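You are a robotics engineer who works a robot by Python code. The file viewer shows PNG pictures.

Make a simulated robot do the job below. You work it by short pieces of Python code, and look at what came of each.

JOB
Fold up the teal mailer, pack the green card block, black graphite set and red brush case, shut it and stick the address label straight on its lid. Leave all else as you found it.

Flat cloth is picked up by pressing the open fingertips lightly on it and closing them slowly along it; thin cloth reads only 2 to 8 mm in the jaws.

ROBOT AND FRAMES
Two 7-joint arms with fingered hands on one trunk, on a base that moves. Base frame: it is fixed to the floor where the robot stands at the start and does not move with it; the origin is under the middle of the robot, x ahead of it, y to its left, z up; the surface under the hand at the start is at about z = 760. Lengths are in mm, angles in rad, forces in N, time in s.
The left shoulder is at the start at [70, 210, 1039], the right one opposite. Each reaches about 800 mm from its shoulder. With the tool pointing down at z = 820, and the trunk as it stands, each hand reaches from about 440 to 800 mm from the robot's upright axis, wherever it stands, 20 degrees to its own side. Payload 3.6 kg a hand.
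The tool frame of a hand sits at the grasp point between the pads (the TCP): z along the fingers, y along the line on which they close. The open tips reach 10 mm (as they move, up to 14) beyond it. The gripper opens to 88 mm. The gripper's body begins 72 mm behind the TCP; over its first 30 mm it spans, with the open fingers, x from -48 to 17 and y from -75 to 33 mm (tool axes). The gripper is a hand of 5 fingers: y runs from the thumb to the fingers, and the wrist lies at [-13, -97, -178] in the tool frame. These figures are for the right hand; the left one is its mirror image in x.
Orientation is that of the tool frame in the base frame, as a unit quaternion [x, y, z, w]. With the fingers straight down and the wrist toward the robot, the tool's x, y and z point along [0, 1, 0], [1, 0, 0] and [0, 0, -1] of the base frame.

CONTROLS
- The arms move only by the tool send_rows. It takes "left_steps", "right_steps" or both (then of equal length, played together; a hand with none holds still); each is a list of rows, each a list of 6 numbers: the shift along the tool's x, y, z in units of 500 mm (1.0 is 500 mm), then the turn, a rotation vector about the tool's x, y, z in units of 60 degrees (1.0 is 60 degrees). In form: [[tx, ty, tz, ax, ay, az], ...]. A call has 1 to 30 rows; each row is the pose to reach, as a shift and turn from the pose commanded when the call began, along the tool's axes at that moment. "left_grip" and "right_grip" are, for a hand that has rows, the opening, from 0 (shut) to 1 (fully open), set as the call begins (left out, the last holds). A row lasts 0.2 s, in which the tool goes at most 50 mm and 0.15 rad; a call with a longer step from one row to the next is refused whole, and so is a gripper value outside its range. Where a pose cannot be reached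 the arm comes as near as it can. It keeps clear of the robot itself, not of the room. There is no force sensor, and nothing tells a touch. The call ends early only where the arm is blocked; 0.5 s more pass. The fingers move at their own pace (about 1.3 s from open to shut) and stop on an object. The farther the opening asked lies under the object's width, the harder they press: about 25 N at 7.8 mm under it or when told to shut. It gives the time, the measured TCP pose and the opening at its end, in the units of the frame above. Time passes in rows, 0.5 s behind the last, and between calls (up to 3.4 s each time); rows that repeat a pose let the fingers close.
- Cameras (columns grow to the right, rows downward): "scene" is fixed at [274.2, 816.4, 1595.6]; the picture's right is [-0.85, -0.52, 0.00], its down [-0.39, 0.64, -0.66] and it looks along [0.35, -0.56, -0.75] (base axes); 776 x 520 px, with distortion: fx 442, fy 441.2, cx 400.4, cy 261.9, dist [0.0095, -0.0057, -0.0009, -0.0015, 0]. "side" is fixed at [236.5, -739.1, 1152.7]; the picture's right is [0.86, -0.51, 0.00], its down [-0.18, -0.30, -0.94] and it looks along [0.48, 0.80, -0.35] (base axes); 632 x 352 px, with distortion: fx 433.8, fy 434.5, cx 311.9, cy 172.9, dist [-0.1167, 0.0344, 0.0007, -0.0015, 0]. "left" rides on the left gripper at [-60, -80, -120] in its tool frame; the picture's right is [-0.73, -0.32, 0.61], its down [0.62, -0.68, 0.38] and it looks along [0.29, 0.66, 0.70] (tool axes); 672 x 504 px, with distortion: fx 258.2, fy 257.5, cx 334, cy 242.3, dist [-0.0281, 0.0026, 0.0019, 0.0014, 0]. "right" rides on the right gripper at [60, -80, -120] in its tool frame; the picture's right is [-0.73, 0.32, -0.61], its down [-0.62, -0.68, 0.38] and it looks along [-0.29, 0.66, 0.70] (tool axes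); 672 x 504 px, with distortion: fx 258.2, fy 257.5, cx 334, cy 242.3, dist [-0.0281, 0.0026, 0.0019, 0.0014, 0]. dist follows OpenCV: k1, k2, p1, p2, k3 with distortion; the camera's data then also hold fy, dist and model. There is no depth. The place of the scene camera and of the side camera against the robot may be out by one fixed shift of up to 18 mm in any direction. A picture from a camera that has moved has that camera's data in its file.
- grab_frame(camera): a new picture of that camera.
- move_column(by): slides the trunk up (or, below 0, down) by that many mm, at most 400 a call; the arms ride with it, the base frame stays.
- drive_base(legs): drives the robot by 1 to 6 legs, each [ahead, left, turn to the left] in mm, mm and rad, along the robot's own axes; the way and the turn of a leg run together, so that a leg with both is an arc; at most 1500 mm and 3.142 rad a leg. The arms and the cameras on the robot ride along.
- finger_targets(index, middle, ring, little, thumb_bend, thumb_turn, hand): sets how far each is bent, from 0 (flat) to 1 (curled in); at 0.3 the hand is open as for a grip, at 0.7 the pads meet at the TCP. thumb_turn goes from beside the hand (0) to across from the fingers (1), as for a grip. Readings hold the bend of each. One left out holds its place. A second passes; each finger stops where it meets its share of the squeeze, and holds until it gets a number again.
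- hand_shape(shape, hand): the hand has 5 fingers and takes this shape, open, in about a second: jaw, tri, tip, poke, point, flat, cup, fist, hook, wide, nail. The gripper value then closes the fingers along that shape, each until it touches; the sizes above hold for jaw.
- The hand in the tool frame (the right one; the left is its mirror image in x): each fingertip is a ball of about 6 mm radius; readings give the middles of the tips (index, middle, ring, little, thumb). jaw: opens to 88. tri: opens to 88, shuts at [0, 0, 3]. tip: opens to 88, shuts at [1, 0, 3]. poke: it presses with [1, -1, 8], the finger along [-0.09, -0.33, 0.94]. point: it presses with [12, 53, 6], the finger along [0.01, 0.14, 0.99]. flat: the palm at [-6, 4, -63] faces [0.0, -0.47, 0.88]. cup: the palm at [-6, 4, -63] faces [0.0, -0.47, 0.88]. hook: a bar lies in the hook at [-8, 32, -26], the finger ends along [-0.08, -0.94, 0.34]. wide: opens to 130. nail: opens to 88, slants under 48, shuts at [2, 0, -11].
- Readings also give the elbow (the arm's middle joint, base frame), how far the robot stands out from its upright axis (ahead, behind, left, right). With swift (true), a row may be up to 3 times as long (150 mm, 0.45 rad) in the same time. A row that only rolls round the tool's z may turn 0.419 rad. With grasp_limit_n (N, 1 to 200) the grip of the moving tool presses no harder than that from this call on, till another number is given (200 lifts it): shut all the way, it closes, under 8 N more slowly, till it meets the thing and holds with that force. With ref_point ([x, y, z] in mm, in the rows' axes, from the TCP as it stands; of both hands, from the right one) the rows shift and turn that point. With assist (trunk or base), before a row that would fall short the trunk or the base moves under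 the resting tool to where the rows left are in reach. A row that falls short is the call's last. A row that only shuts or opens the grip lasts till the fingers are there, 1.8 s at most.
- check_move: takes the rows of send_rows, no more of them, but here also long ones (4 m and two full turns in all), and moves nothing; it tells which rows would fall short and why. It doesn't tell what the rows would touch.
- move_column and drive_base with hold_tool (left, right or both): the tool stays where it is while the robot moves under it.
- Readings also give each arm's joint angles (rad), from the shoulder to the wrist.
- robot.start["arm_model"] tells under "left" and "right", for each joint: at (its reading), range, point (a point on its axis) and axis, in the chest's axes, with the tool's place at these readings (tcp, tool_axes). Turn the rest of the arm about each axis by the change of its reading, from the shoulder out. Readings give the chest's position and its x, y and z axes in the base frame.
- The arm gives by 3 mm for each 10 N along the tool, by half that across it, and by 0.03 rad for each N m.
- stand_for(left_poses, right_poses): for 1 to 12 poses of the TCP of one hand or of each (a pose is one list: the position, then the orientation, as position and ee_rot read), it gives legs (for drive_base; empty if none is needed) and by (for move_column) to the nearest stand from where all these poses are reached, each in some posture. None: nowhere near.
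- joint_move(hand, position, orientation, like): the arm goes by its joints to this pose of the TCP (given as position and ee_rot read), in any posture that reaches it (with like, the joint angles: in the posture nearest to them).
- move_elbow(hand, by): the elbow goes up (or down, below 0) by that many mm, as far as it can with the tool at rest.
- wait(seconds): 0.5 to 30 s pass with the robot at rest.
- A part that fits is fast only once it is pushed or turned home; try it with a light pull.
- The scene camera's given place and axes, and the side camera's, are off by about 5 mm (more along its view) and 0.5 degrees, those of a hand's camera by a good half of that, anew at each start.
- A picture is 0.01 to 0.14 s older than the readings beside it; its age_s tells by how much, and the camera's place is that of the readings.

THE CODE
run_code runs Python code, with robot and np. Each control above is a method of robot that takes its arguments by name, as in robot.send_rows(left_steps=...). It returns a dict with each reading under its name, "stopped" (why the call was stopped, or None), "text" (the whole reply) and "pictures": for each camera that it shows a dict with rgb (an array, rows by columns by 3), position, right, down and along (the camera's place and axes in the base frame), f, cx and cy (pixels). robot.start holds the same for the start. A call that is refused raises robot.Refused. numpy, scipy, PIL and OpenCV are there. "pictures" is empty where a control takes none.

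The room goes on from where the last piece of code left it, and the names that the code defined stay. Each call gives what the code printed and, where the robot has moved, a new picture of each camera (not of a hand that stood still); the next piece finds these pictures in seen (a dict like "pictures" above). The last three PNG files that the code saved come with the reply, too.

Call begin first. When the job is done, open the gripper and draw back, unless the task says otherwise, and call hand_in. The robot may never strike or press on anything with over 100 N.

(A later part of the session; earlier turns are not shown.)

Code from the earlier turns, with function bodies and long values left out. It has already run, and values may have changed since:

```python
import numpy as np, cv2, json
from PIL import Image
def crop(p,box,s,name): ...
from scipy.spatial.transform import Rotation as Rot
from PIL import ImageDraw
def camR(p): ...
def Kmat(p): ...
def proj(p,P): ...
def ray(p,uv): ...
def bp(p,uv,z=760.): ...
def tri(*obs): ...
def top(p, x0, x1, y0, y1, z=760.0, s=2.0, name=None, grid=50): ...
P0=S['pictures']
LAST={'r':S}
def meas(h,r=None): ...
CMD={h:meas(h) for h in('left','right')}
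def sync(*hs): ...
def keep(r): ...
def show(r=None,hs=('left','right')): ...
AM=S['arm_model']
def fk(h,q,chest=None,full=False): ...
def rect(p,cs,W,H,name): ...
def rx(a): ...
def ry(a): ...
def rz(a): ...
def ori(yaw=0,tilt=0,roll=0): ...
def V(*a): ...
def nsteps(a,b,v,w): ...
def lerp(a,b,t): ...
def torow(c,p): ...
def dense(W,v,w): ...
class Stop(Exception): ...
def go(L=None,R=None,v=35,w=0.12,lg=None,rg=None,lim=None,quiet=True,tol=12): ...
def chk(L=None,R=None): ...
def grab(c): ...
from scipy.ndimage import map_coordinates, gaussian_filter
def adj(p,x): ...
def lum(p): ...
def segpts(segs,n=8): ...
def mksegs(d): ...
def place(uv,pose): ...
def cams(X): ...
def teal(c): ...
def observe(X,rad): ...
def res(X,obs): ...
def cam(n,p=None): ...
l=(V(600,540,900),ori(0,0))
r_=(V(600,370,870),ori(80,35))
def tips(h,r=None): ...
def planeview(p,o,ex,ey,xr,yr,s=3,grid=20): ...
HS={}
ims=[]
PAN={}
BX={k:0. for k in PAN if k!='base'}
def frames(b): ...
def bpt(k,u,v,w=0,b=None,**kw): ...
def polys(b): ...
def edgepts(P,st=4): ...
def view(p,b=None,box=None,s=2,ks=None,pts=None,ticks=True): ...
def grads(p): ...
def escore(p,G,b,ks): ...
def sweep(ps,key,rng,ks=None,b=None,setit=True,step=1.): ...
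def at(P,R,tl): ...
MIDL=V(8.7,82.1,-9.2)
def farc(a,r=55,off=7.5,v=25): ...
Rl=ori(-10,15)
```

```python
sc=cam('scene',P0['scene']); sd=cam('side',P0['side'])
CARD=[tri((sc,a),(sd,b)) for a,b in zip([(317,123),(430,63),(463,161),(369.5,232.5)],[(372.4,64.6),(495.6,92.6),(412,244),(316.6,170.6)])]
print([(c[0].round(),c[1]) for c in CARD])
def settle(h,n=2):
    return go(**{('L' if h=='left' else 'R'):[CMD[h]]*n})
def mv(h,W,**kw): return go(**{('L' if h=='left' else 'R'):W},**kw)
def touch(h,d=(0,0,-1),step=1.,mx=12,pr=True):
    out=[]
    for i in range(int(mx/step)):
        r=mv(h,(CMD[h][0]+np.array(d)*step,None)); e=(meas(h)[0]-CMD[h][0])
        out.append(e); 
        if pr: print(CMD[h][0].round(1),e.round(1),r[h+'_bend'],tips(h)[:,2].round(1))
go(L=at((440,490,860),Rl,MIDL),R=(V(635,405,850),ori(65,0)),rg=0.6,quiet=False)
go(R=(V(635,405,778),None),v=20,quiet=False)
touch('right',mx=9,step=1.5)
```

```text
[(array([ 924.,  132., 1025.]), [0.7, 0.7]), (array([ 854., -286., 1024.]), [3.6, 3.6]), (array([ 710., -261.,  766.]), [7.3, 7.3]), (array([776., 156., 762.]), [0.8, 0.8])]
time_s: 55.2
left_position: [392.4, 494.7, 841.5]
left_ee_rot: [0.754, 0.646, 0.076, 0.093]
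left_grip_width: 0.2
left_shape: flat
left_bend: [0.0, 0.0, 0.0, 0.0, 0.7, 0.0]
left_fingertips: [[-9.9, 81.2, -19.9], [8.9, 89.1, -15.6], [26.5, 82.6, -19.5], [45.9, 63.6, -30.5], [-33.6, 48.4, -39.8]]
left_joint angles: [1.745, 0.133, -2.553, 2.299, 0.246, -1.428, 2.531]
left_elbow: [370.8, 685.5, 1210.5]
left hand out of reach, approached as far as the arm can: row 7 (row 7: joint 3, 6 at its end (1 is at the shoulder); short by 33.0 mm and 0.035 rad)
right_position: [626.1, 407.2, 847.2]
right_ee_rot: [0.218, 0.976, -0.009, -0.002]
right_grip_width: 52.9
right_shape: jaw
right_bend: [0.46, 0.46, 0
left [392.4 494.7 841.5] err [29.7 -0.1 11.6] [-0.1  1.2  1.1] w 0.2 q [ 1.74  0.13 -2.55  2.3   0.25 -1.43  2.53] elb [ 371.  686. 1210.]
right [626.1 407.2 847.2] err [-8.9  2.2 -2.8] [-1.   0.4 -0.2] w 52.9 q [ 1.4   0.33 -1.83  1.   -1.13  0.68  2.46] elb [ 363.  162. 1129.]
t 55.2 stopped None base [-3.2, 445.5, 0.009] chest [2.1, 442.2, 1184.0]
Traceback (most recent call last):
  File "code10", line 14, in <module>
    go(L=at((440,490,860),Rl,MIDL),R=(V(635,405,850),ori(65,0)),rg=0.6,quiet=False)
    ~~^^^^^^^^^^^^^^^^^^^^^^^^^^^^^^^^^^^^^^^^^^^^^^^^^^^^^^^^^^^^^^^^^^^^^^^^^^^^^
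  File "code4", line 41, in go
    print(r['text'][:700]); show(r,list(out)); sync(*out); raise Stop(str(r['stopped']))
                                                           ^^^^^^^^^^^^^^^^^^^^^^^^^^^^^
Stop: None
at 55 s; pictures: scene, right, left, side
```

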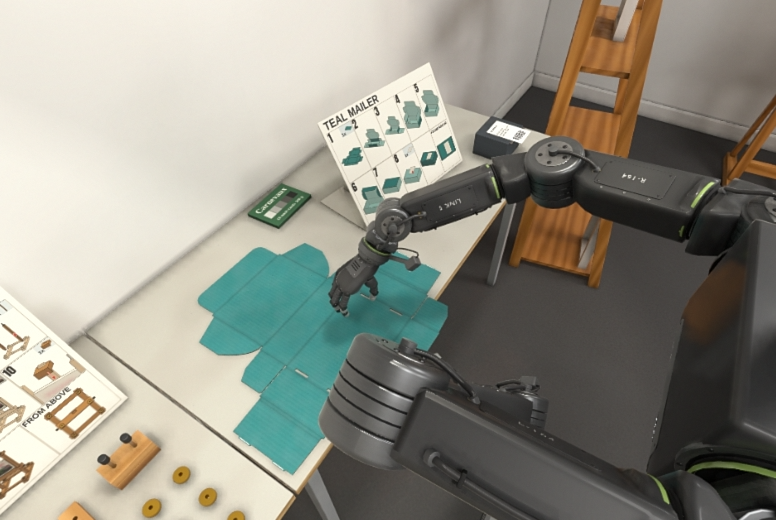

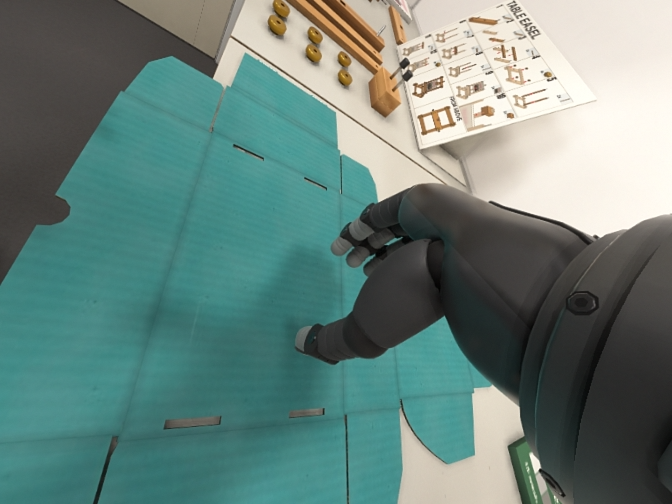

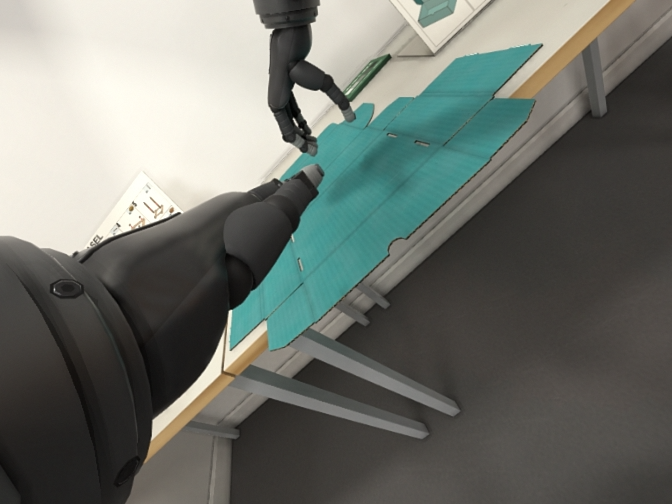

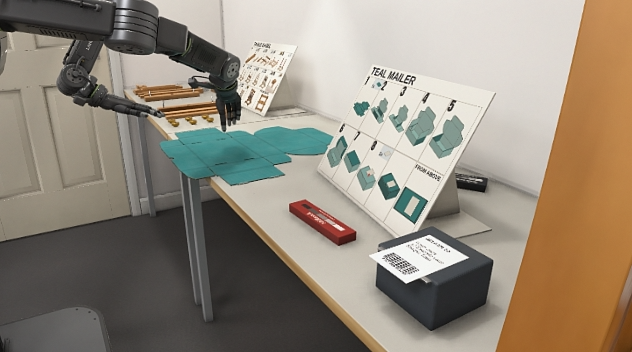

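```python
def rod(a,t):
    K=np.array([[0,-a[2],a[1]],[a[2],0,-a[0]],[-a[1],a[0],0]]); return np.eye(3)+np.sin(t)*K+(1-np.cos(t))*K@K
AMN={h:(np.array(AM[h]['axis'])/np.linalg.norm(AM[h]['axis'],axis=1)[:,None],np.array(AM[h]['point']),np.array(AM[h]['at']),np.array(AM[h]['range'])) for h in AM}
def fkj(h,q,chest):
    ax,pt,a0,_=AMN[h]; R=chest[1].copy(); t=chest[0].copy(); ps=[];as_=[]
    for i in range(7):
        ps.append(R@pt[i]+t); as_.append(R@ax[i]); Ri=rod(ax[i],q[i]-a0[i]); t=t+R@(pt[i]-Ri@pt[i]); R=R@Ri
    P=R@np.array(AM[h]['tcp'])+t; T=R@np.array(AM[h]['tool_axes']).T; ps=np.array(ps); as_=np.array(as_)
    return P,T,np.vstack([np.cross(as_,P-ps).T/200,as_.T]),ps
def chest(d=(0,0,0)): return (np.array(LAST['r']['chest position'])+d,np.array(LAST['r']['chest axes']).T)
def ik(h,pose,q=None,ch=None,it=60):
    ch=ch or chest(); q=np.array(q if q is not None else LAST['r'][h+'_joint angles'],float); rg=AMN[h][3]; Tt=pose[1].as_matrix()
    for k in range(it):
        P,T,J,ps=fkj(h,q,ch); e=np.r_[(pose[0]-P)/200,Rot.from_matrix(Tt@T.T).as_rotvec()]
        Jp=J.T@np.linalg.inv(J@J.T+1e-3*np.eye(6)); g=np.exp(-(q-rg[:,0])/.2)-np.exp(-(rg[:,1]-q)/.2)
        n=np.linalg.svd(J)[2][-1]
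        dq=Jp@e+(n*np.clip(.3*(n@g),-.1,.1) if k<it-8 else 0); dq*=min(1,.3/(np.abs(dq).max()+1e-9)); q=np.clip(q+dq,rg[:,0]-.3,rg[:,1]+.3)
    m=np.minimum(q-rg[:,0],rg[:,1]-q)
    return (m.min() if np.linalg.norm(e)<.02 else -1.),q,ps
def marg(h,W,d=(0,0,0),pr=False):
    q=None;o=[]
    for p in W:
        m,q,ps=ik(h,p,q,chest(d)); o.append(round(m,2))
        if pr: print(round(m,2),q.round(2),'elb',ps[3].round(),'wr',ps[5].round())
    return o
_go=go
def go(L=None,R=None,v=35,w=0.12,force=False,**kw):
    W={h:(x if isinstance(x,list) else [x]) for h,x in(('left',L),('right',R)) if x is not None}
    if W and not force:
        out=dense(W,v,w); n=len(next(iter(out.values())))
        if any(np.linalg.norm(p[0]-CMD[h][0])>8 or (p[1]*CMD[h][1].inv()).magnitude()>.05 for h in out for p in out[h]):
            idx=np.unique(np.round(np.linspace(0,n-1,min(n,30))).astype(int))
            t=robot.check_move(**{h+'_steps':[torow(CMD[h],out[h][i]) for i in idx] for h in out})['text']
            if not t.startswith('every row is in reach'): raise Stop('precheck: '+t[:900])
    return _go(L,R,v=v,w=w,**kw)
for yaw in(-10,-30,-50):
  for tilt in (0,15):
    Rl=ori(yaw,tilt); W=[at((450,490,745),Rl,MIDL)]+[at(farc(a),Rl,MIDL) for a in(-15,45,90,140)]
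    print(yaw,tilt,marg('left',W),marg('left',W,(0,0,-100)),marg('left',W,(-60,0,0)))
```

```text
-10 0 [np.float64(0.13), np.float64(0.23), np.float64(0.21), np.float64(0.29), np.float64(0.38)] [np.float64(0.11), np.float64(0.2), np.float64(0.25), np.float64(0.32), np.float64(0.37)] [np.float64(0.28), np.float64(0.37), np.float64(0.33), np.float64(0.4), np.float64(0.5)]
-10 15 [np.float64(0.26), np.float64(0.42), np.float64(0.37), np.float64(0.35), np.float64(0.42)] [np.float64(0.04), np.float64(0.26), np.float64(0.16), np.float64(0.08), np.float64(0.13)] [np.float64(0.28), np.float64(0.41), np.float64(0.31), np.float64(0.33), np.float64(0.46)]
-30 0 [np.float64(0.47), np.float64(0.55), np.float64(0.47), np.float64(0.52), np.float64(0.63)] [np.float64(0.2), np.float64(0.36), np.float64(0.29), np.float64(0.39), np.float64(0.56)] [np.float64(0.63), np.float64(0.68), np.float64(0.59), np.float64(0.63), np.float64(0.72)]
-30 15 [np.float64(0.55), np.float64(0.69), np.float64(0.52), np.float64(0.57), np.float64(0.76)] [np.float64(0.23), np.float64(0.37), np.float64(0.26), np.float64(0.34), np.float64(0.52)] [np.float64(0.7), np.float64(0.81), np.float64(0.71), np.float64(0.77), np.float64(0.9)]
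-50 0 [np.float64(0.55), np.float64(0.72), np.float64(0.6), np.float64(0.69), np.float64(0.84)] [np.float64(0.3), np.float64(0.47), np.float64(0.4), np.float64(0.52), np.float64(0.72)] [np.float64(0.45), np.float64(0.66), np.float64(0.8), np.float64(0.83), np.float64(0.85)]
-50 15 [np.float64(0.59), np.float64(0.7), np.float64(0.65), np.float64(0.67), np.float64(0.64)] [np.float64(0.35), np.float64(0.5), np.float64(0.4), np.float64(0.49), np.float64(0.7)] [np.float64(0.55), np.float64(0.63), np.float64(0.54), np.float64(0.5), np.float64(0.49)]
at 55 s; pictures: none, as the robot has not moved
```

```python
def marg(h,W,d=(0,0,0),pr=False):
    q=None;o=[]
    for p in W:
        m,q,ps=ik(h,p,q,chest(d)); o.append(round(float(m),2))
        if pr: print(round(m,2),q.round(2),'elb',ps[3].round(),'wr',ps[5].round())
    return o
Rl=ori(-30,15); MIDL=V(17,86,-17.5)
go(L=at((455,500,850),Rl,MIDL),R=(V(635,405,850),ori(65,0)),quiet=False)
go(R=(V(635,405,778),None),v=20,quiet=False)
touch('right',mx=9,step=1.5)
```

```text
left [378.1 525.8 809.4] err [-0.4  1.3 -1.4] [ 0.2 -0.  -0.1] w 0.2 q [ 1.56  0.55 -2.57  2.28 -0.29 -1.12  2.11] elb [ 335.  801. 1159.]
right [636.  405.7 850.9] err [1.  0.7 0.9] [-0.1  0.  -0.1] w 52.9 q [ 1.39  0.31 -1.8   0.93 -1.09  0.7   2.38] elb [ 363.  169. 1121.]
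t 56.5 stopped None base [-3.2, 445.5, 0.009] chest [1.5, 444.7, 1185.1]
right [634.5 403.8 778.8] err [-0.5 -1.2  0.8] [-0.2  0.  -0.1] w 52.9 q [ 1.22  0.2  -1.72  0.66 -1.04  0.7   2.16] elb [ 359.  210. 1077.]
t 57.8 stopped None base [-3.2, 445.5, 0.009] chest [1.3, 444.8, 1185.1]
[635.  405.  776.5] [0.3 0.4 2.2] [0.46, 0.46, 0.46, 0.47, 0.46, 0.99] [774.6 776.1 778.8 789.4 776. ]
[635. 405. 775.] [0.1 0.2 1.5] [0.46, 0.46, 0.46, 0.47, 0.46, 0.99] [772.4 773.9 776.6 787.2 773.8]
[635.  405.  773.5] [1.5 0.3 0.9] [0.46, 0.46, 0.46, 0.47, 0.46, 0.99] [770.3 771.8 774.5 785.1 771.7]
[635. 405. 772.] [1.2 0.6 2.2] [0.46, 0.46, 0.46, 0.47, 0.46, 0.99] [770.1 771.6 774.3 784.9 771.5]
[635.  405.  770.5] [0.6 0.1 1.6] [0.46, 0.46, 0.46, 0.47, 0.46, 0.99] [768.  769.2 772.3 782.8 769.3]
[635. 405. 769.] [ 0.7 -0.1  3. ] [0.46, 0.46, 0.46, 0.47, 0.46, 0.99] [768.1 769.2 772.4 782.9 769.1]
at 62 s; pictures: scene, right, left, side
```

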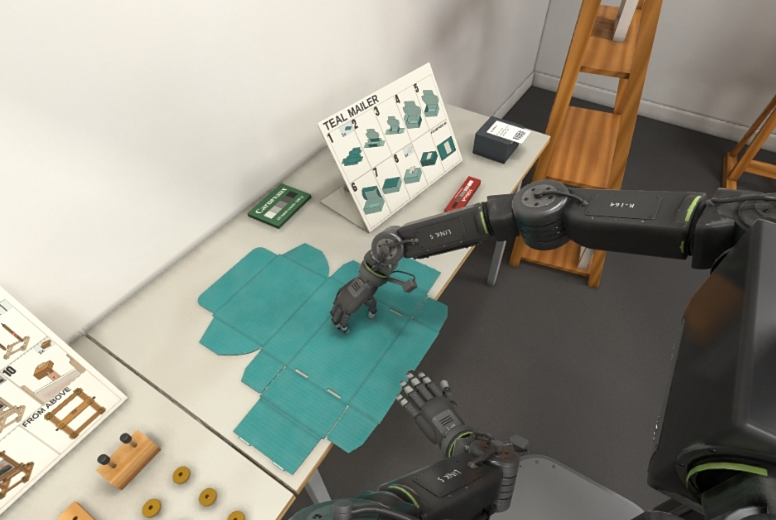

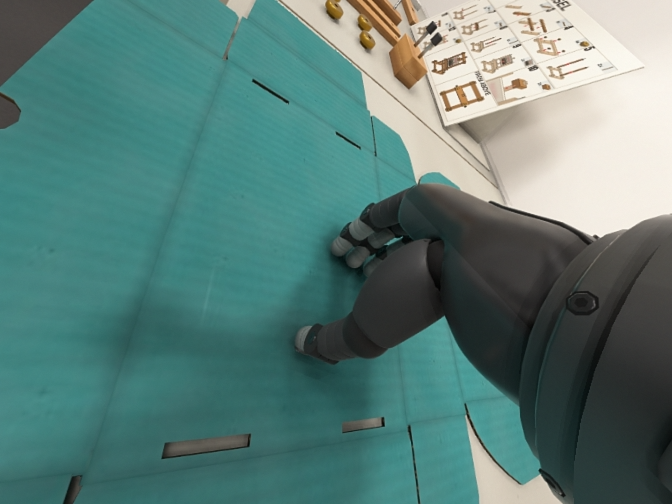

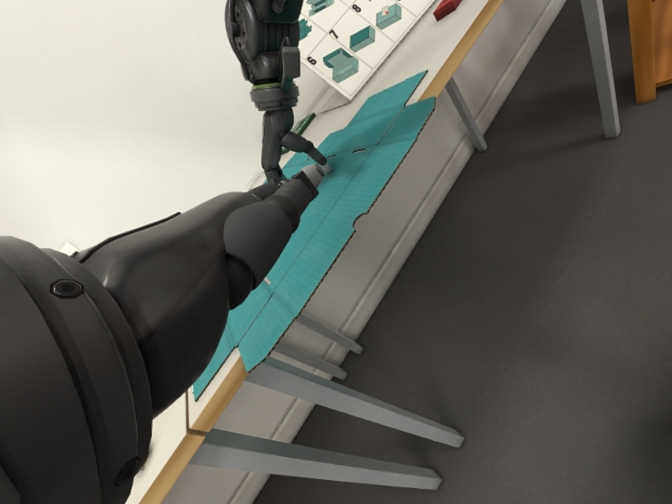

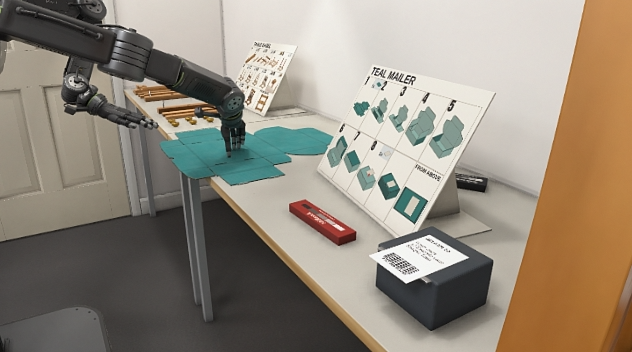

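```python
touch('right',mx=1.5,step=1.5)
go(L=[at((450,490,745),Rl,MIDL),at(farc(-14),Rl,MIDL)],quiet=False)
go(L=[at(farc(a),Rl,MIDL) for a in range(-10,61,5)],v=12,quiet=False)
pa=[cam(n,grab(n)) for n in('right','scene')]
print(sweep(pa,'F',(0,120),ks=['F','eFL','eFR']))
b1=dict(BX)
go(L=[at(farc(a),Rl,MIDL) for a in range(55,-11,-5)],v=12,quiet=False)
pb=[cam(n,grab(n)) for n in('right','scene')]
print(sweep(pb,'F',(0,120),ks=['F','eFL','eFR']))
I=Image.new('RGB',(1344,504)); I.paste(view(pa[0],b1,s=1),(0,0)); I.paste(view(pb[0],BX,s=1),(672,0)); I.save('a.png')
```

```text
[635.  405.  767.5] [0.8 0.  4.4] [0.46, 0.46, 0.46, 0.47, 0.46, 0.99] [768.  768.5 772.3 782.8 769. ]
left [416.1 498.6 700.1] err [-1.  -1.6 -1.8] [ 0.2  0.1 -0.1] w 0.2 q [ 1.02  0.59 -2.11  1.8  -0.39 -0.85  1.85] elb [ 289.  808. 1029.]
t 64.0 stopped None base [-3.2, 445.5, 0.009] chest [0.3, 445.3, 1183.7]
left [432.8 500.8 763.2] err [-1.9  0.7 -3.1] [0.1 0.8 0.1] w 0.2 q [ 1.18  0.66 -2.1   1.98 -0.19 -0.87  1.73] elb [ 297.  827. 1070.]
t 67.6 stopped None base [-3.2, 445.5, 0.009] chest [-0.2, 445.8, 1184.0]
(53.0, 1.62)
left [414.6 499.7 706. ] err [-1.2 -0.5  0.5] [ 0.2  0.1 -0.1] w 0.2 q [ 1.02  0.6  -2.1   1.83 -0.38 -0.86  1.83] elb [ 285.  812. 1029.]
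t 71.6 stopped None base [-3.2, 445.5, 0.009] chest [0.5, 445.3, 1183.3]
(28.0, 1.5)
at 72 s; pictures: scene, left, side, a.png
```

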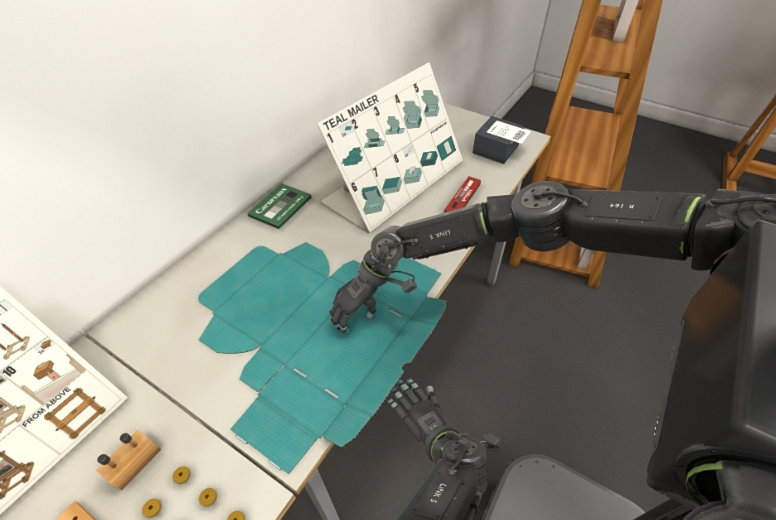

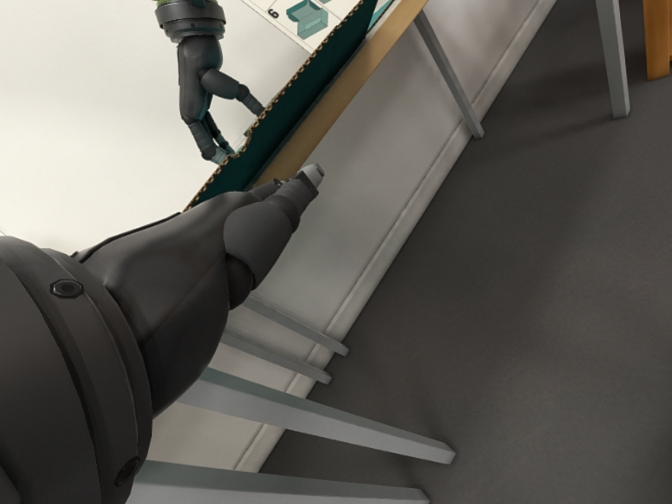

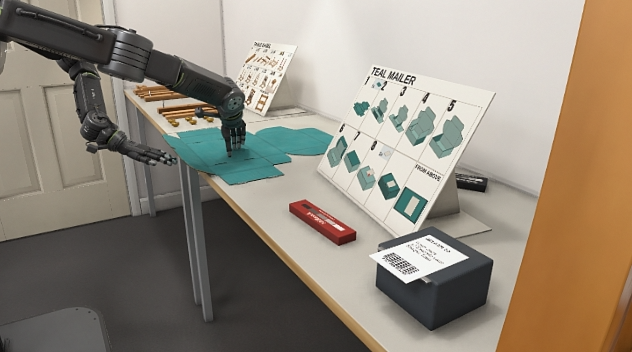

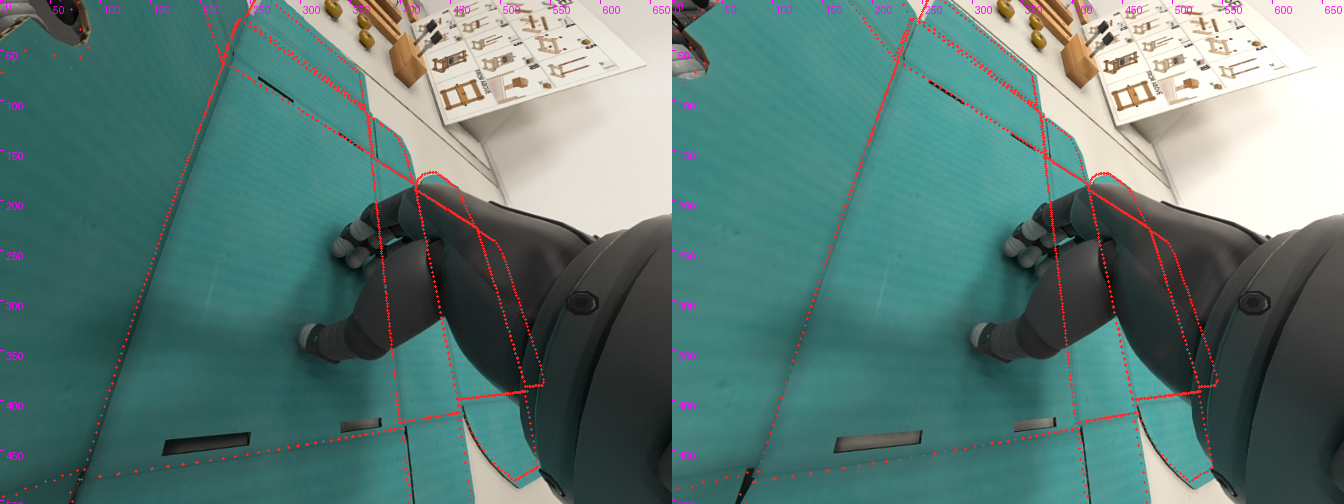

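```python
from scipy.optimize import minimize
def grads(p,sg=0.8):
    im=gaussian_filter(p['rgb'].astype(float),(sg,sg,0)); return np.gradient(im,axis=1)*sg/0.8,np.gradient(im,axis=0)*sg/0.8
def fit(ps,keys,ks=None,b=None,sgs=(3,1.5,0.8),step=3.):
    b=b or BX; ks=ks or list(PAN)
    for sg in sgs:
        Gs=[grads(p,sg) for p in ps]; x0=np.array([b[k] for k in keys]); sc=np.array([0.4 if k in('yaw','pitch','roll') else 1. for k in keys])
        f=lambda x:-sum(escore(p,G,{**b,**dict(zip(keys,x))},ks) for p,G in zip(ps,Gs))
        r=minimize(f,x0,method='Nelder-Mead',options=dict(initial_simplex=np.vstack([x0,x0+np.diag(sc*step*sg/2)]),xatol=.1,fatol=.3,maxfev=60*len(keys)))
        b.update(dict(zip(keys,map(float,r.x))))
    return {k:round(b[k],1) for k in keys}
def pics(*ns): return [cam(n,grab(n)) for n in ns]
def tile(ims,name='a.png',cols=2):
    w=max(i.width for i in ims); h=max(i.height for i in ims); I=Image.new('RGB',(w*min(cols,len(ims)),h*((len(ims)+cols-1)//cols)))
    for k,i in enumerate(ims): I.paste(i,(w*(k%cols),h*(k//cols)))
    I.save(name)
ps=pics('scene','right'); print(fit(ps,['x','y','yaw']))
go(L=[at((450,500,745),Rl,MIDL)])
p0=CMD['right'][0].copy()
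go(R=(p0+V(-45,0,0),None),v=6,quiet=False)
BX['x']-=45
ps=pics('scene','right','side'); print(fit(ps,['x','y','yaw']),sweep(ps,'F',(10,50),ks=['F','eFL','eFR']))
view(ps[0],BX,(170,200,480,500),3).save('a.png')
```

```text
{'x': 627.3, 'y': 452.6, 'yaw': -1.0}
right [591.5 405.5 772.2] err [1.5 0.5 4.7] [ 0.  -0.4 -0.2] w 50.6 q [ 1.27  0.36 -1.87  1.05 -1.18  0.51  2.43] elb [ 350.  158. 1088.]
t 74.5 stopped None base [-3.2, 445.5, 0.009] chest [0.6, 445.0, 1184.0]
{'x': 622.6, 'y': 452.6, 'yaw': -1.2} (28.0, 1.53)
at 74 s; pictures: scene, right, left, side, a.png
```

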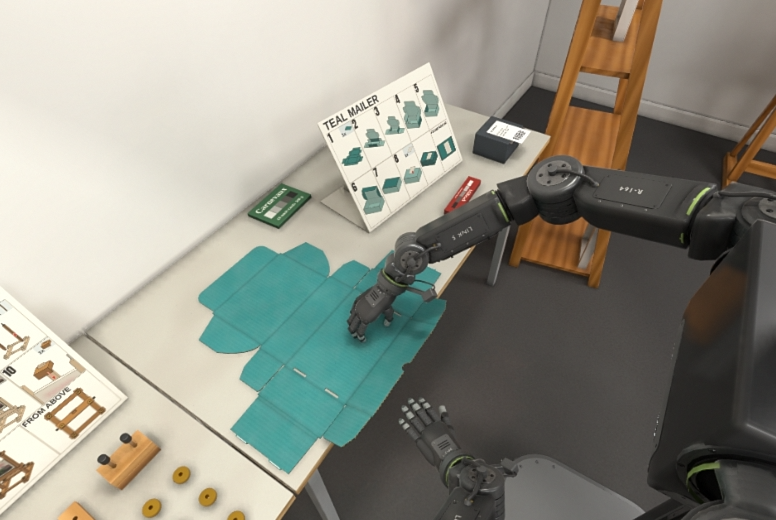

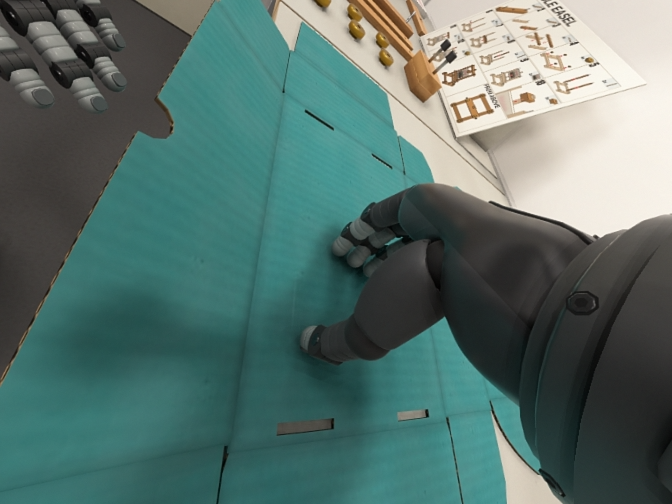

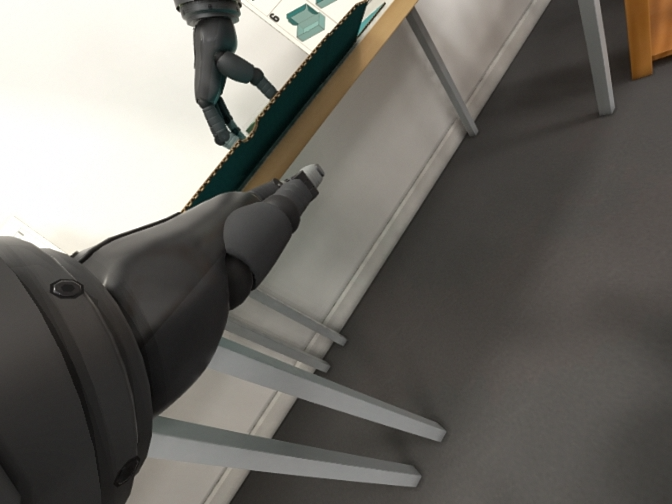

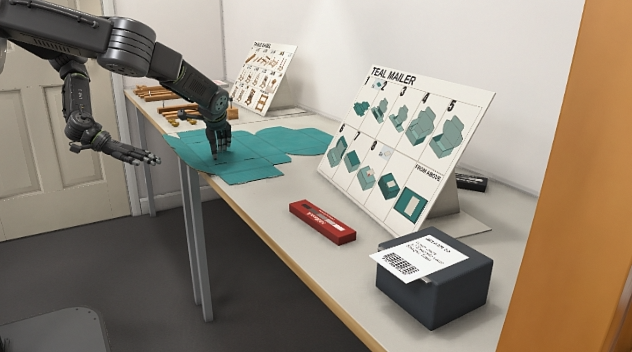

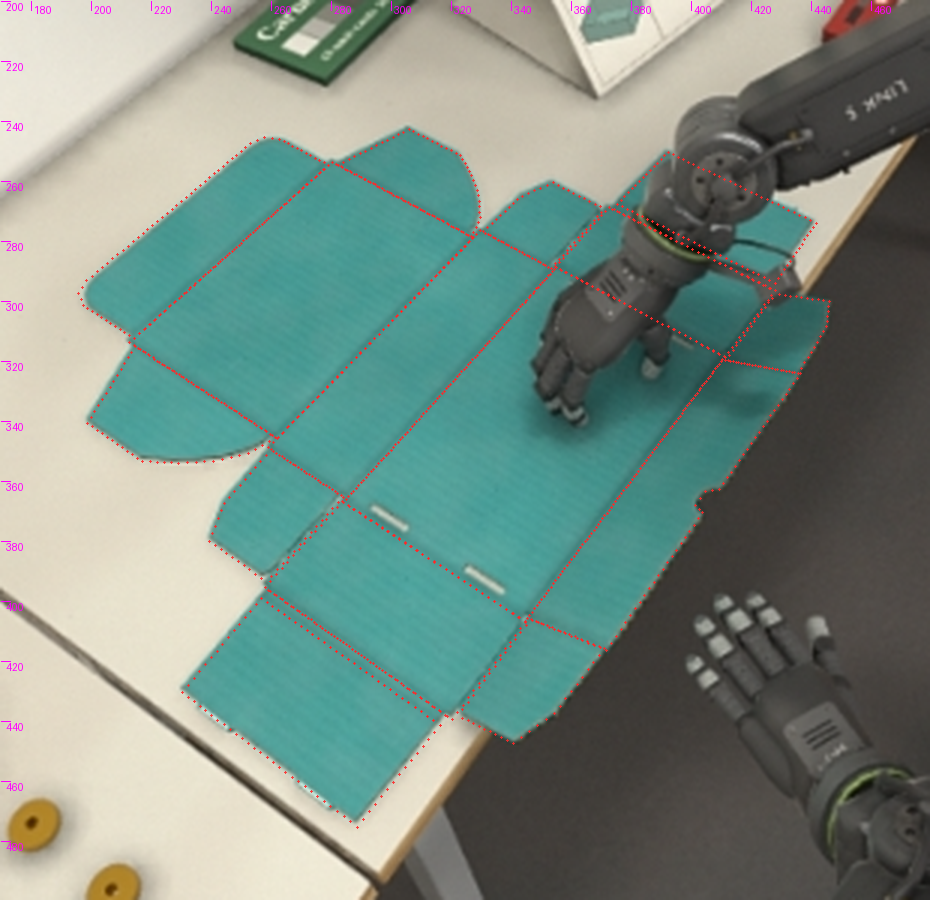

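```python
print(fit(pics('scene','right'),['x','y','yaw'],ks=['base','F','B','SL','SR','eBL','eBR','eFL','eFR'],sgs=(1.5,.8)))
go(R=(CMD['right'][0]+V(0,0,60),None))
def about(P,c,ax,a): return c+Rot.from_rotvec(np.array(ax)*np.radians(a)).apply(P-c)
cB=bpt('base',78.5,0); axB=rz(BX['yaw']).apply([0,1,0])
def tipb(P,a): return about(P,cB,axB,a)
for yaw in(-30,-45):
    Rl=ori(yaw,15)
    W=[at(farc(28,r=28,v=30),Rl,MIDL)]+[at(tipb(bpt('base',-60,30,-7.5),a),Rl,MIDL) for a in(15,35,60)]
    for d in((80,0,0),(110,0,0),(110,0,-60),(110,40,0)):
        print(yaw,d,marg('left',W,d),marg('right',[(V(738,440,768),ori(70,0)),(V(738,440,768),ori(55,0))],d))
```

```text
{'x': 622.6, 'y': 452.5, 'yaw': -1.2}
-30 (80, 0, 0) [0.48, 0.52, 0.43, 0.45] [-1.0, 0.23]
-30 (110, 0, 0) [0.42, 0.44, 0.35, 0.35] [0.4, 0.44]
-30 (110, 0, -60) [0.22, 0.26, 0.19, 0.23] [0.6, 0.31]
-30 (110, 40, 0) [0.43, 0.48, 0.39, 0.39] [0.53, 0.5]
-45 (80, 0, 0) [0.53, 0.59, 0.51, 0.54] [-1.0, 0.23]
-45 (110, 0, 0) [0.46, 0.5, 0.42, 0.44] [0.4, 0.44]
-45 (110, 0, -60) [0.26, 0.32, 0.26, 0.32] [0.6, 0.31]
-45 (110, 40, 0) [0.48, 0.52, 0.44, 0.46] [0.53, 0.5]
at 76 s; pictures: scene, right, side
```

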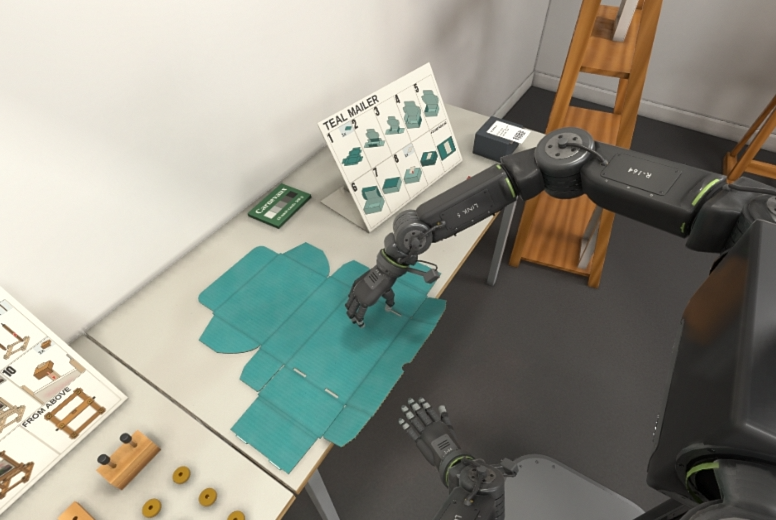

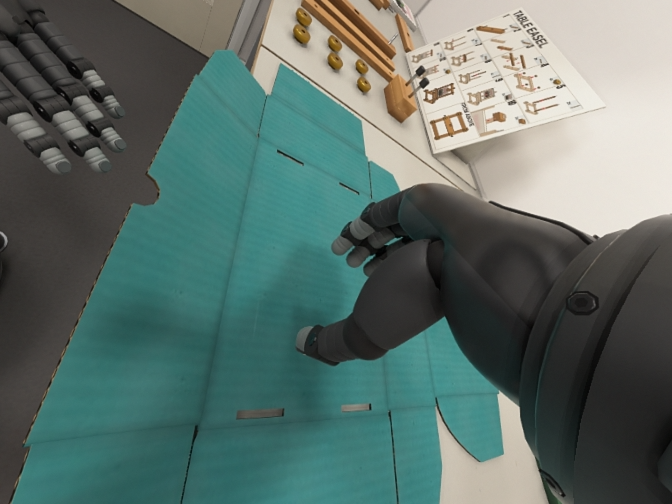

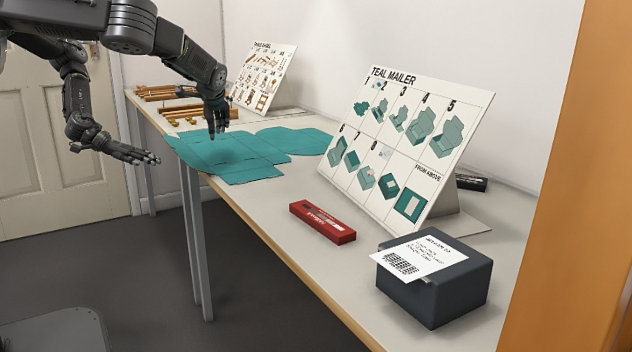

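```python
from scipy.spatial import cKDTree
from matplotlib.path import Path as MPath
```

```text
Traceback (most recent call last):
  File "code16", line 3, in <module>
    from matplotlib.path import Path as MPath
ModuleNotFoundError: No module named 'matplotlib'
at 76 s; pictures: none, as the robot has not moved
```

```python
from scipy.spatial import cKDTree
def handsph(h,ft=None):
    ft=np.array(ft if ft is not None else LAST['r'][h+'_fingertips'],float); m=V(1 if h=='right' else -1,1,1); ft=ft*m
    S_=[]
    def cap(n,a,b,r0,r1,k=5):
        for t in np.linspace(0,1,k): S_.append((n,np.array(a)+(np.array(b)-np.array(a))*t,r0+(r1-r0)*t))
    cap('wrist',(-13,-97,-178),(-13,-64,-134),45,40,3); cap('flange',(-13,-56,-124),(-13,-56,-124),38,38,1)
    for x in(3,-13,-30): cap('palm',(x,-38,-97),(x*1.2+3,12,-70),19,11)
    cap('cam',(62,-85,-125),(62,-85,-125),23,23,1); cap('camarm',(55,-95,-135),(20,-90,-150),8,8,3)
    for n,mc,t,l1,l2 in zip(('index','middle','ring','little'),((10,20,-68),(-8,22,-68),(-23,19,-69),(-37,12,-72)),ft[:4],(40,42,40,34),(37,38,37,33)):
        mc=V(*mc); d=t-mc; L=np.linalg.norm(d); u=d/L; l2=l2 if L>55 else l2-4
        a=np.clip((L*L+l1*l1-l2*l2)/(2*L),-l1,l1); nn=np.cross(u,[1,0,0]); nn/=np.linalg.norm(nn)
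        pip=mc+u*a+nn*np.sqrt(max(l1*l1-a*a,0)); cap(n,mc,pip,9,7); cap(n,pip,t,7,6,7)
    b=V(10,-24,-78); t=ft[4]; d=t-b; L=np.linalg.norm(d); u=d/L; nn=V(0.4,-1,0.1); nn-=u*(nn@u); nn/=np.linalg.norm(nn)
    mid=b+d*.5+nn*np.sqrt(max(42**2-(L/2)**2,0))*.8; cap('thumb',b,mid,14,9); cap('thumb',mid,t,9,6,7)
    return [s[0] for s in S_],np.array([s[1] for s in S_])*m,np.array([s[2] for s in S_],float)
PS={}
for k in PAN:
    P=np.array(PAN[k][3],np.float32); g=np.array([(u,v) for u in np.arange(P[:,0].min(),P[:,0].max(),3.) for v in np.arange(P[:,1].min(),P[:,1].max(),3.) if cv2.pointPolygonTest(P,(float(u),float(v)),False)>=0])
    g=np.vstack([g,edgepts(P.astype(float),2)]); PS[k]=cKDTree(np.c_[g,np.zeros(len(g))])
CP=np.array([c[0] for c in CARD]); CARDT=cKDTree(np.array([(CP[0]*(1-a)+CP[1]*a)*(1-c)+(CP[3]*(1-a)+CP[2]*a)*c for a in np.linspace(0,1,60) for c in np.linspace(0,1,40)]))
def world(h,pose,ft=None,arm=True,ch=None):
    n,c,r=handsph(h,ft); W=pose[0]+pose[1].apply(c)
    if arm:
        m,q,ps=ik(h,pose,ch=ch,it=25); t=np.linspace(0,1,8)[:,None]
        W=np.vstack([W,ps[5]+(ps[3]-ps[5])*t]); r=np.r_[r,np.linspace(42,60,8)]; n=n+['forearm']*8
    return np.array(n),W,r
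def clear(h,pose,b=None,ft=None,thr=12,arm=True,ch=None,**kw):
    b={**(b or BX),**kw}; n,W,r=world(h,pose,ft,arm,ch); T=frames(b); out={}
    def add(k,d):
        for nm in set(n):
            x=d[n==nm].min()
            if x<thr: out[nm+':'+k]=round(float(x))
    for k in PAN: add(k,PS[k].query((W-T[k][1])@T[k][0])[0]-r-1)
    add('CARD',CARDT.query(W)[0]-r-10)
    add('table',np.hypot(np.maximum(529-W[:,0],0),np.maximum(W[:,2]-760.3,0))-r+np.where(W[:,2]>760.3,0,0))
    return dict(sorted(out.items(),key=lambda x:x[1])[:9])
def handhand(pl,pr,fl=None,fr=None):
    a=world('left',pl,fl); b=world('right',pr,fr); d=np.linalg.norm(a[1][:,None]-b[1][None],axis=-1)-a[2][:,None]-b[2][None]
    i,j=np.unravel_index(d.argmin(),d.shape); return round(float(d.min())),str(a[0][i]),str(b[0][j])
r=keep(robot.drive_base(legs=[[110,20,0]],hold_tool='left')); sync(); show()
def holdpose(h,x,y,R,press=3.5,z0=762.2):
    ft=R.apply(np.array(LAST['r'][h+'_fingertips'])); return (V(x,y,z0+6-ft[:,2].min()-press),R)
HP=holdpose('right',730,440,ori(75,-2,12))
tb=dict(BX); a=60; c=tipb(bpt('base',0,0),a); tb.update(x=c[0],y=c[1],z=c[2],pitch=a,B=a)
print(clear('right',HP,tb,thr=30))
go(R=[(HP[0]+V(0,0,40),HP[1]),(HP[0]+V(0,0,10),HP[1])],quiet=False)
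go(R=HP,v=4,quiet=False); print(tips('right').round(1))
```

```text
left [372.8 524.6 703.9] err [0. 0. 0.] [0. 0. 0.] w 0.2 q [ 0.78  0.66 -2.21  2.09 -0.64 -1.22  1.8 ] elb [340. 849. 992.]
right [699.2 425.1 830.6] err [0. 0. 0.] [0. 0. 0.] w 51.6 q [ 1.42  0.43 -1.92  1.22 -1.21  0.55  2.58] elb [ 462.  158. 1130.]
t 78.8 stopped None base [106.9, 466.3, 0.015] chest [109.2, 465.8, 1184.8]
{'forearm:F': -20, 'forearm:eFR': -19, 'middle:B': -4, 'ring:B': -3, 'middle:table': -2, 'index:B': -1, 'ring:table': -1, 'thumb:B': 1, 'index:table': 1}
Traceback (most recent call last):
  File "code17", line 48, in <module>
    go(R=[(HP[0]+V(0,0,40),HP[1]),(HP[0]+V(0,0,10),HP[1])],quiet=False)
    ~~^^^^^^^^^^^^^^^^^^^^^^^^^^^^^^^^^^^^^^^^^^^^^^^^^^^^^^^^^^^^^^^^^
  File "code11", line 35, in go
    if not t.startswith('every row is in reach'): raise Stop('precheck: '+t[:900])
                                                  ^^^^^^^^^^^^^^^^^^^^^^^^^^^^^^^^
Stop: precheck: right hand would fall short: row 3, 4 (row 3: the arm is stretched; short by 6.0 mm and 0.035 rad; the last pose is in reach with the trunk moved by -100.0 mm; with assist the robot looks for a place from which the rows are in reach)
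right fingertips at the last pose, as now bent (base frame): [[733.0, 473.0, 777.0], [746.0, 470.0, 774.0], [760.0, 466.0, 774.0], [774.0, 464.0, 781.0], [721.0, 408.0, 779.0]]
at 79 s; pictures: scene, right, side
```

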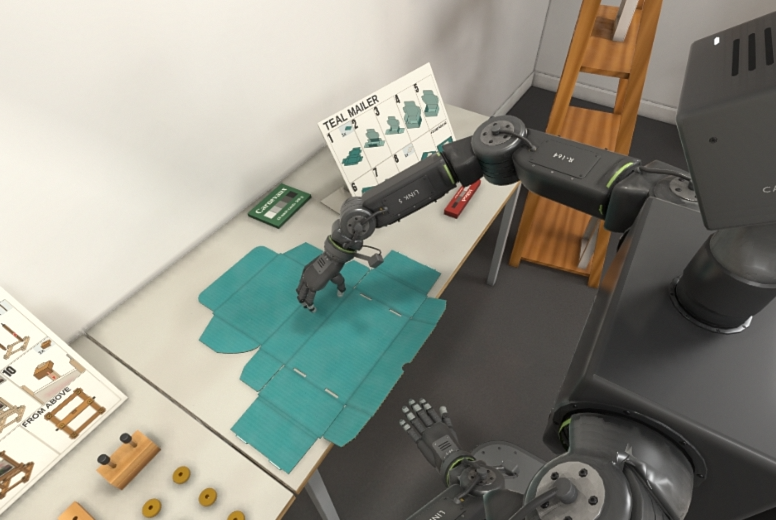

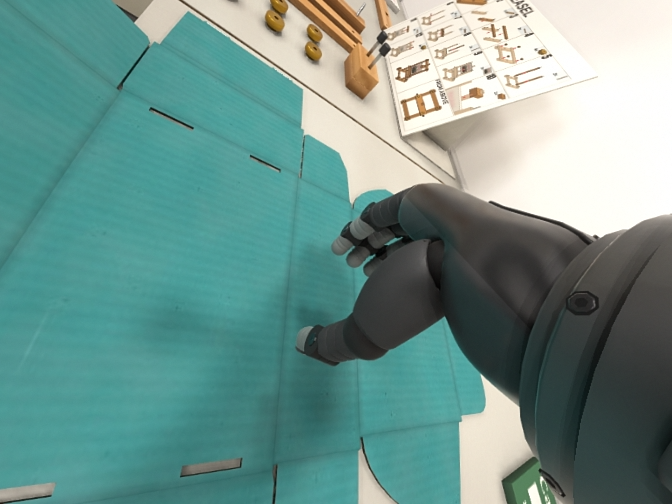

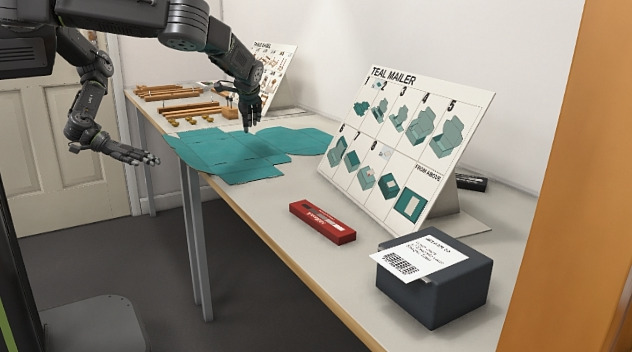

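```python
def tipped(a):
    tb=dict(BX); c=tipb(bpt('base',0,0),a); tb.update(x=c[0],y=c[1],z=c[2],pitch=a,B=a); return tb
Rl=ori(-45,15)
W=[at(farc(28,r=28,v=30),Rl,MIDL)]+[at(tipb(bpt('base',-60,30,-7.5),a),Rl,MIDL) for a in(15,35,55)]
for d in((50,0,0),(80,0,0),(80,-40,0),(100,0,30)):
    print(d,marg('left',W,d))
    for yaw,roll,y in((75,5,400),(85,0,380),(60,8,420)):
        HP=holdpose('right',732,y,ori(yaw,-1,roll))
        print('   ',yaw,roll,marg('right',[HP],d),[{k:v for k,v in clear('right',HP,tipped(a),thr=25,ch=chest(d)).items() if k.split(':')[0] in('cam','forearm','wrist','camarm')} for a in(50,58)])
```

```text
(50, 0, 0) [0.38, 0.4, 0.29, 0.28]
    75 5 [0.64] [{}, {}]
    85 0 [0.59] [{}, {}]
    60 8 [0.53] [{}, {}]
(80, 0, 0) [0.34, 0.33, 0.22, 0.2]
    75 5 [0.73] [{}, {}]
    85 0 [0.67] [{}, {}]
    60 8 [0.42] [{}, {}]
(80, -40, 0) [0.33, 0.32, 0.21, 0.19]
    75 5 [0.71] [{}, {}]
    85 0 [0.7] [{}, {}]
    60 8 [0.38] [{}, {}]
(100, 0, 30) [0.43, 0.41, 0.28, 0.23]
    75 5 [0.78] [{}, {}]
    85 0 [0.73] [{}, {}]
    60 8 [0.42] [{}, {}]
at 79 s; pictures: none, as the robot has not moved
```

```python
go(R=(V(670,400,830),ori(75,-1,5)),L=at((455,500,745),Rl,MIDL))
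r=keep(robot.drive_base(legs=[[55,0,0]],hold_tool='left')); sync(); show()
HP=holdpose('right',732,400,ori(75,-1,5))
go(R=[(HP[0]+V(0,0,40),HP[1]),(HP[0]+V(0,0,10),HP[1])])
go(R=HP,v=4,quiet=False); print(tips('right').round(1))
ft=np.array(LAST['r']['left_fingertips']); MIDL=ft[2]
p1=farc(28,r=33,v=45); print(p1)
W=[at(p1+V(-8,0,-12),Rl,MIDL),at(p1,Rl,MIDL)]; print(clear('left',W[1]))
go(L=W,v=20,quiet=False)
go(L=[at(tipb(p1,a),Rl,MIDL) for a in(5,10,15)],v=10,quiet=False)
```

```text
left [385.  544.2 708.5] err [0. 0. 0.] [0. 0. 0.] w 0.2 q [ 0.73  0.84 -2.2   2.15 -0.82 -0.94  1.67] elb [ 358.  892. 1008.]
right [723.2 403.  829.2] err [0. 0. 0.] [0. 0. 0.] w 51.6 q [ 1.35  0.5  -1.8   1.21 -1.07  0.75  2.29] elb [ 505.  136. 1117.]
t 82.0 stopped None base [157.2, 466.3, 0.015] chest [163.3, 466.3, 1183.6]
right [733.1 402.4 772.4] err [1.1 2.4 3.4] [ 0.4 -0.6  0.1] w 51.6 q [ 1.22  0.4  -1.75  0.98 -1.02  0.75  2.1 ] elb [ 506.  168. 1076.]
t 83.9 stopped None base [157.1, 466.3, 0.015] chest [161.6, 466.9, 1183.4]
[[736.6 435.8 769.5]
 [750.4 430.5 769.4]
 [763.1 428.3 770.5]
 [776.8 426.  780. ]
 [723.9 370.1 770.8]]
[513.35020174 499.75048712 770.47045463]
{'little:F': -5, 'ring:F': 0, 'middle:F': 6}
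left [438.7 532.3 728.1] err [-0.9 -0.3 -0.6] [ 0.2 -0.   0.3] w 0.2 q [ 0.82  0.84 -2.08  2.16 -0.61 -0.83  1.57] elb [ 378.  890. 1018.]
t 85.4 stopped None base [157.1, 466.3, 0.015] chest [158.5, 466.8, 1184.1]
left [447.5 531.5 774.8] err [-0.8 -0.9 -2.5] [ 0.2 -0.1 -0.3] w 0.2 q [ 0.93  0.9  -2.09  2.31 -0.47 -0.87  1.47] elb [ 385.  905. 1049.]
t 87.7 stopped None base [157.1, 466.3, 0.015] chest [158.1, 466.6, 1184.0]
at 88 s; pictures: scene, right, left, side
```

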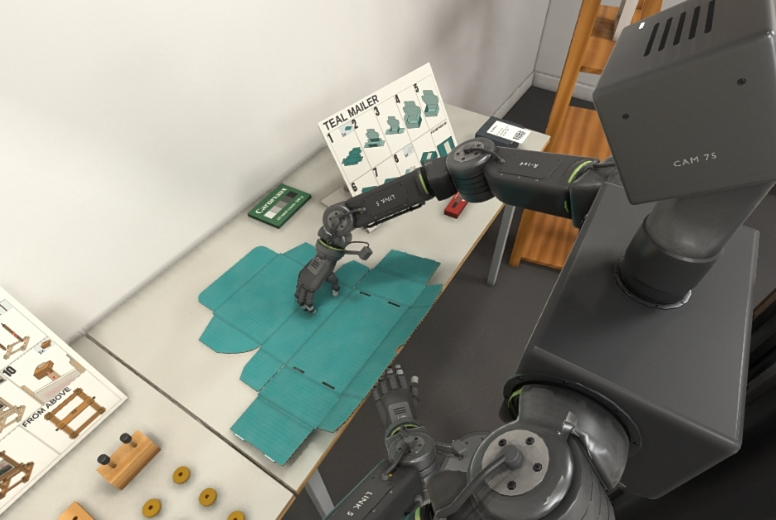

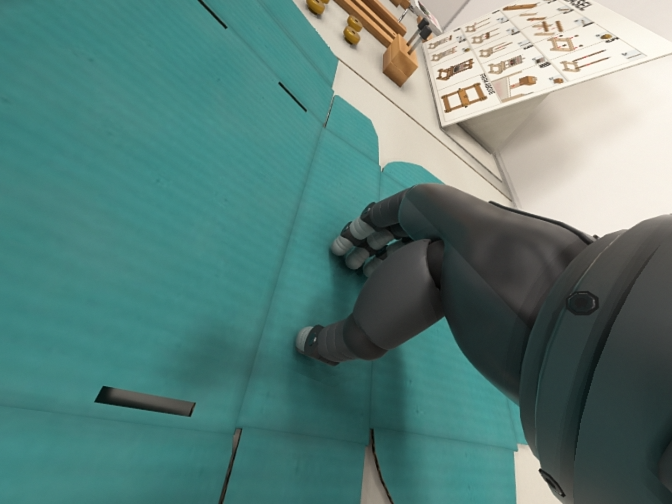

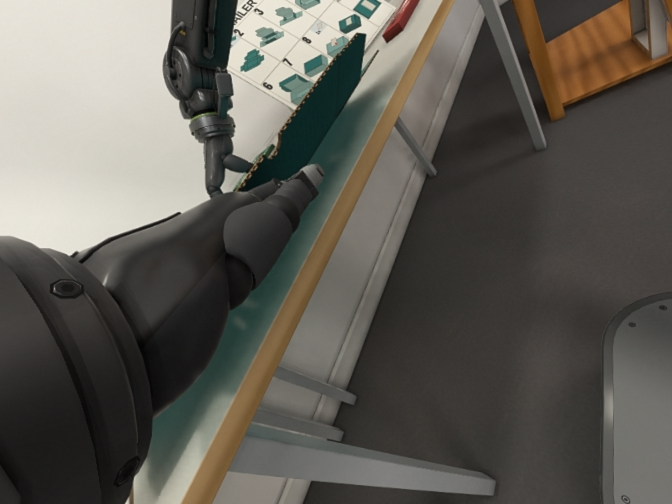

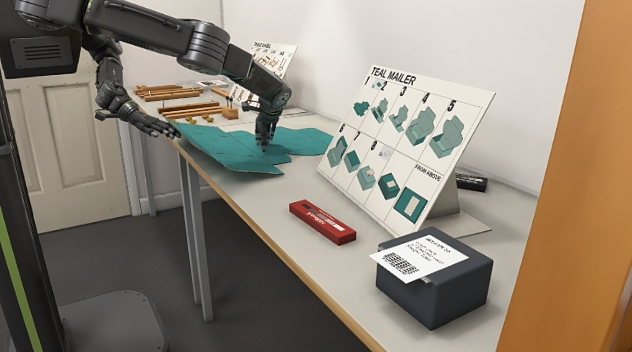

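```python
pb_=bpt('base',-56,45,-8)
W=[at(tipb(bpt('base',-82,45,-9),17),Rl,MIDL)]+[at(tipb(pb_,a),Rl,MIDL) for a in range(20,61,5)]
print(clear('left',W[1],tipped(20)),clear('left',W[-1],tipped(60)),handhand(W[-1],CMD['right']))
go(L=W,v=12,quiet=False); show()
ps=pics('scene','side','right')
Gs=[grads(p) for p in ps]
A=np.arange(35,70); print(A[np.argmax([sum(escore(p,G,tipped(a),['base','SL','SR','F']) for p,G in zip(ps,Gs)) for a in A])])
```

```text
{'little:base': -5, 'little:F': -5, 'ring:base': -2, 'ring:F': -2, 'middle:base': 4, 'middle:F': 4, 'palm:F': 7, 'little:eFL': 9, 'palm:eFL': 11} {'ring:base': 1, 'little:base': 4, 'little:F': 9, 'middle:base': 11, 'ring:F': 11} (118, 'middle', 'index')
left [554.4 530.1 830.9] err [ 0.3 -0.2 -1.5] [ 0.2 -0.1 -0.3] w 0.2 q [ 1.29  0.87 -2.06  2.23 -0.06 -0.68  1.4 ] elb [ 428.  897. 1110.]
t 91.1 stopped None base [157.1, 466.3, 0.015] chest [160.6, 466.3, 1184.1]
left [554.4 530.1 830.9] err [ 0.3 -0.2 -1.5] [ 0.2 -0.1 -0.3] w 0.2 q [ 1.29  0.87 -2.06  2.23 -0.06 -0.68  1.4 ] elb [ 428.  897. 1110.]
right [733.6 402.1 774.4] err [1.6 2.1 5.4] [ 0.8 -0.8 -0.3] w 52.3 q [ 1.22  0.4  -1.75  0.99 -1.02  0.74  2.1 ] elb [ 505.  165. 1077.]
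t 91.1 stopped None base [157.1, 466.3, 0.015] chest [160.6, 466.3, 1184.1]
67
at 91 s; pictures: scene, left, side
```

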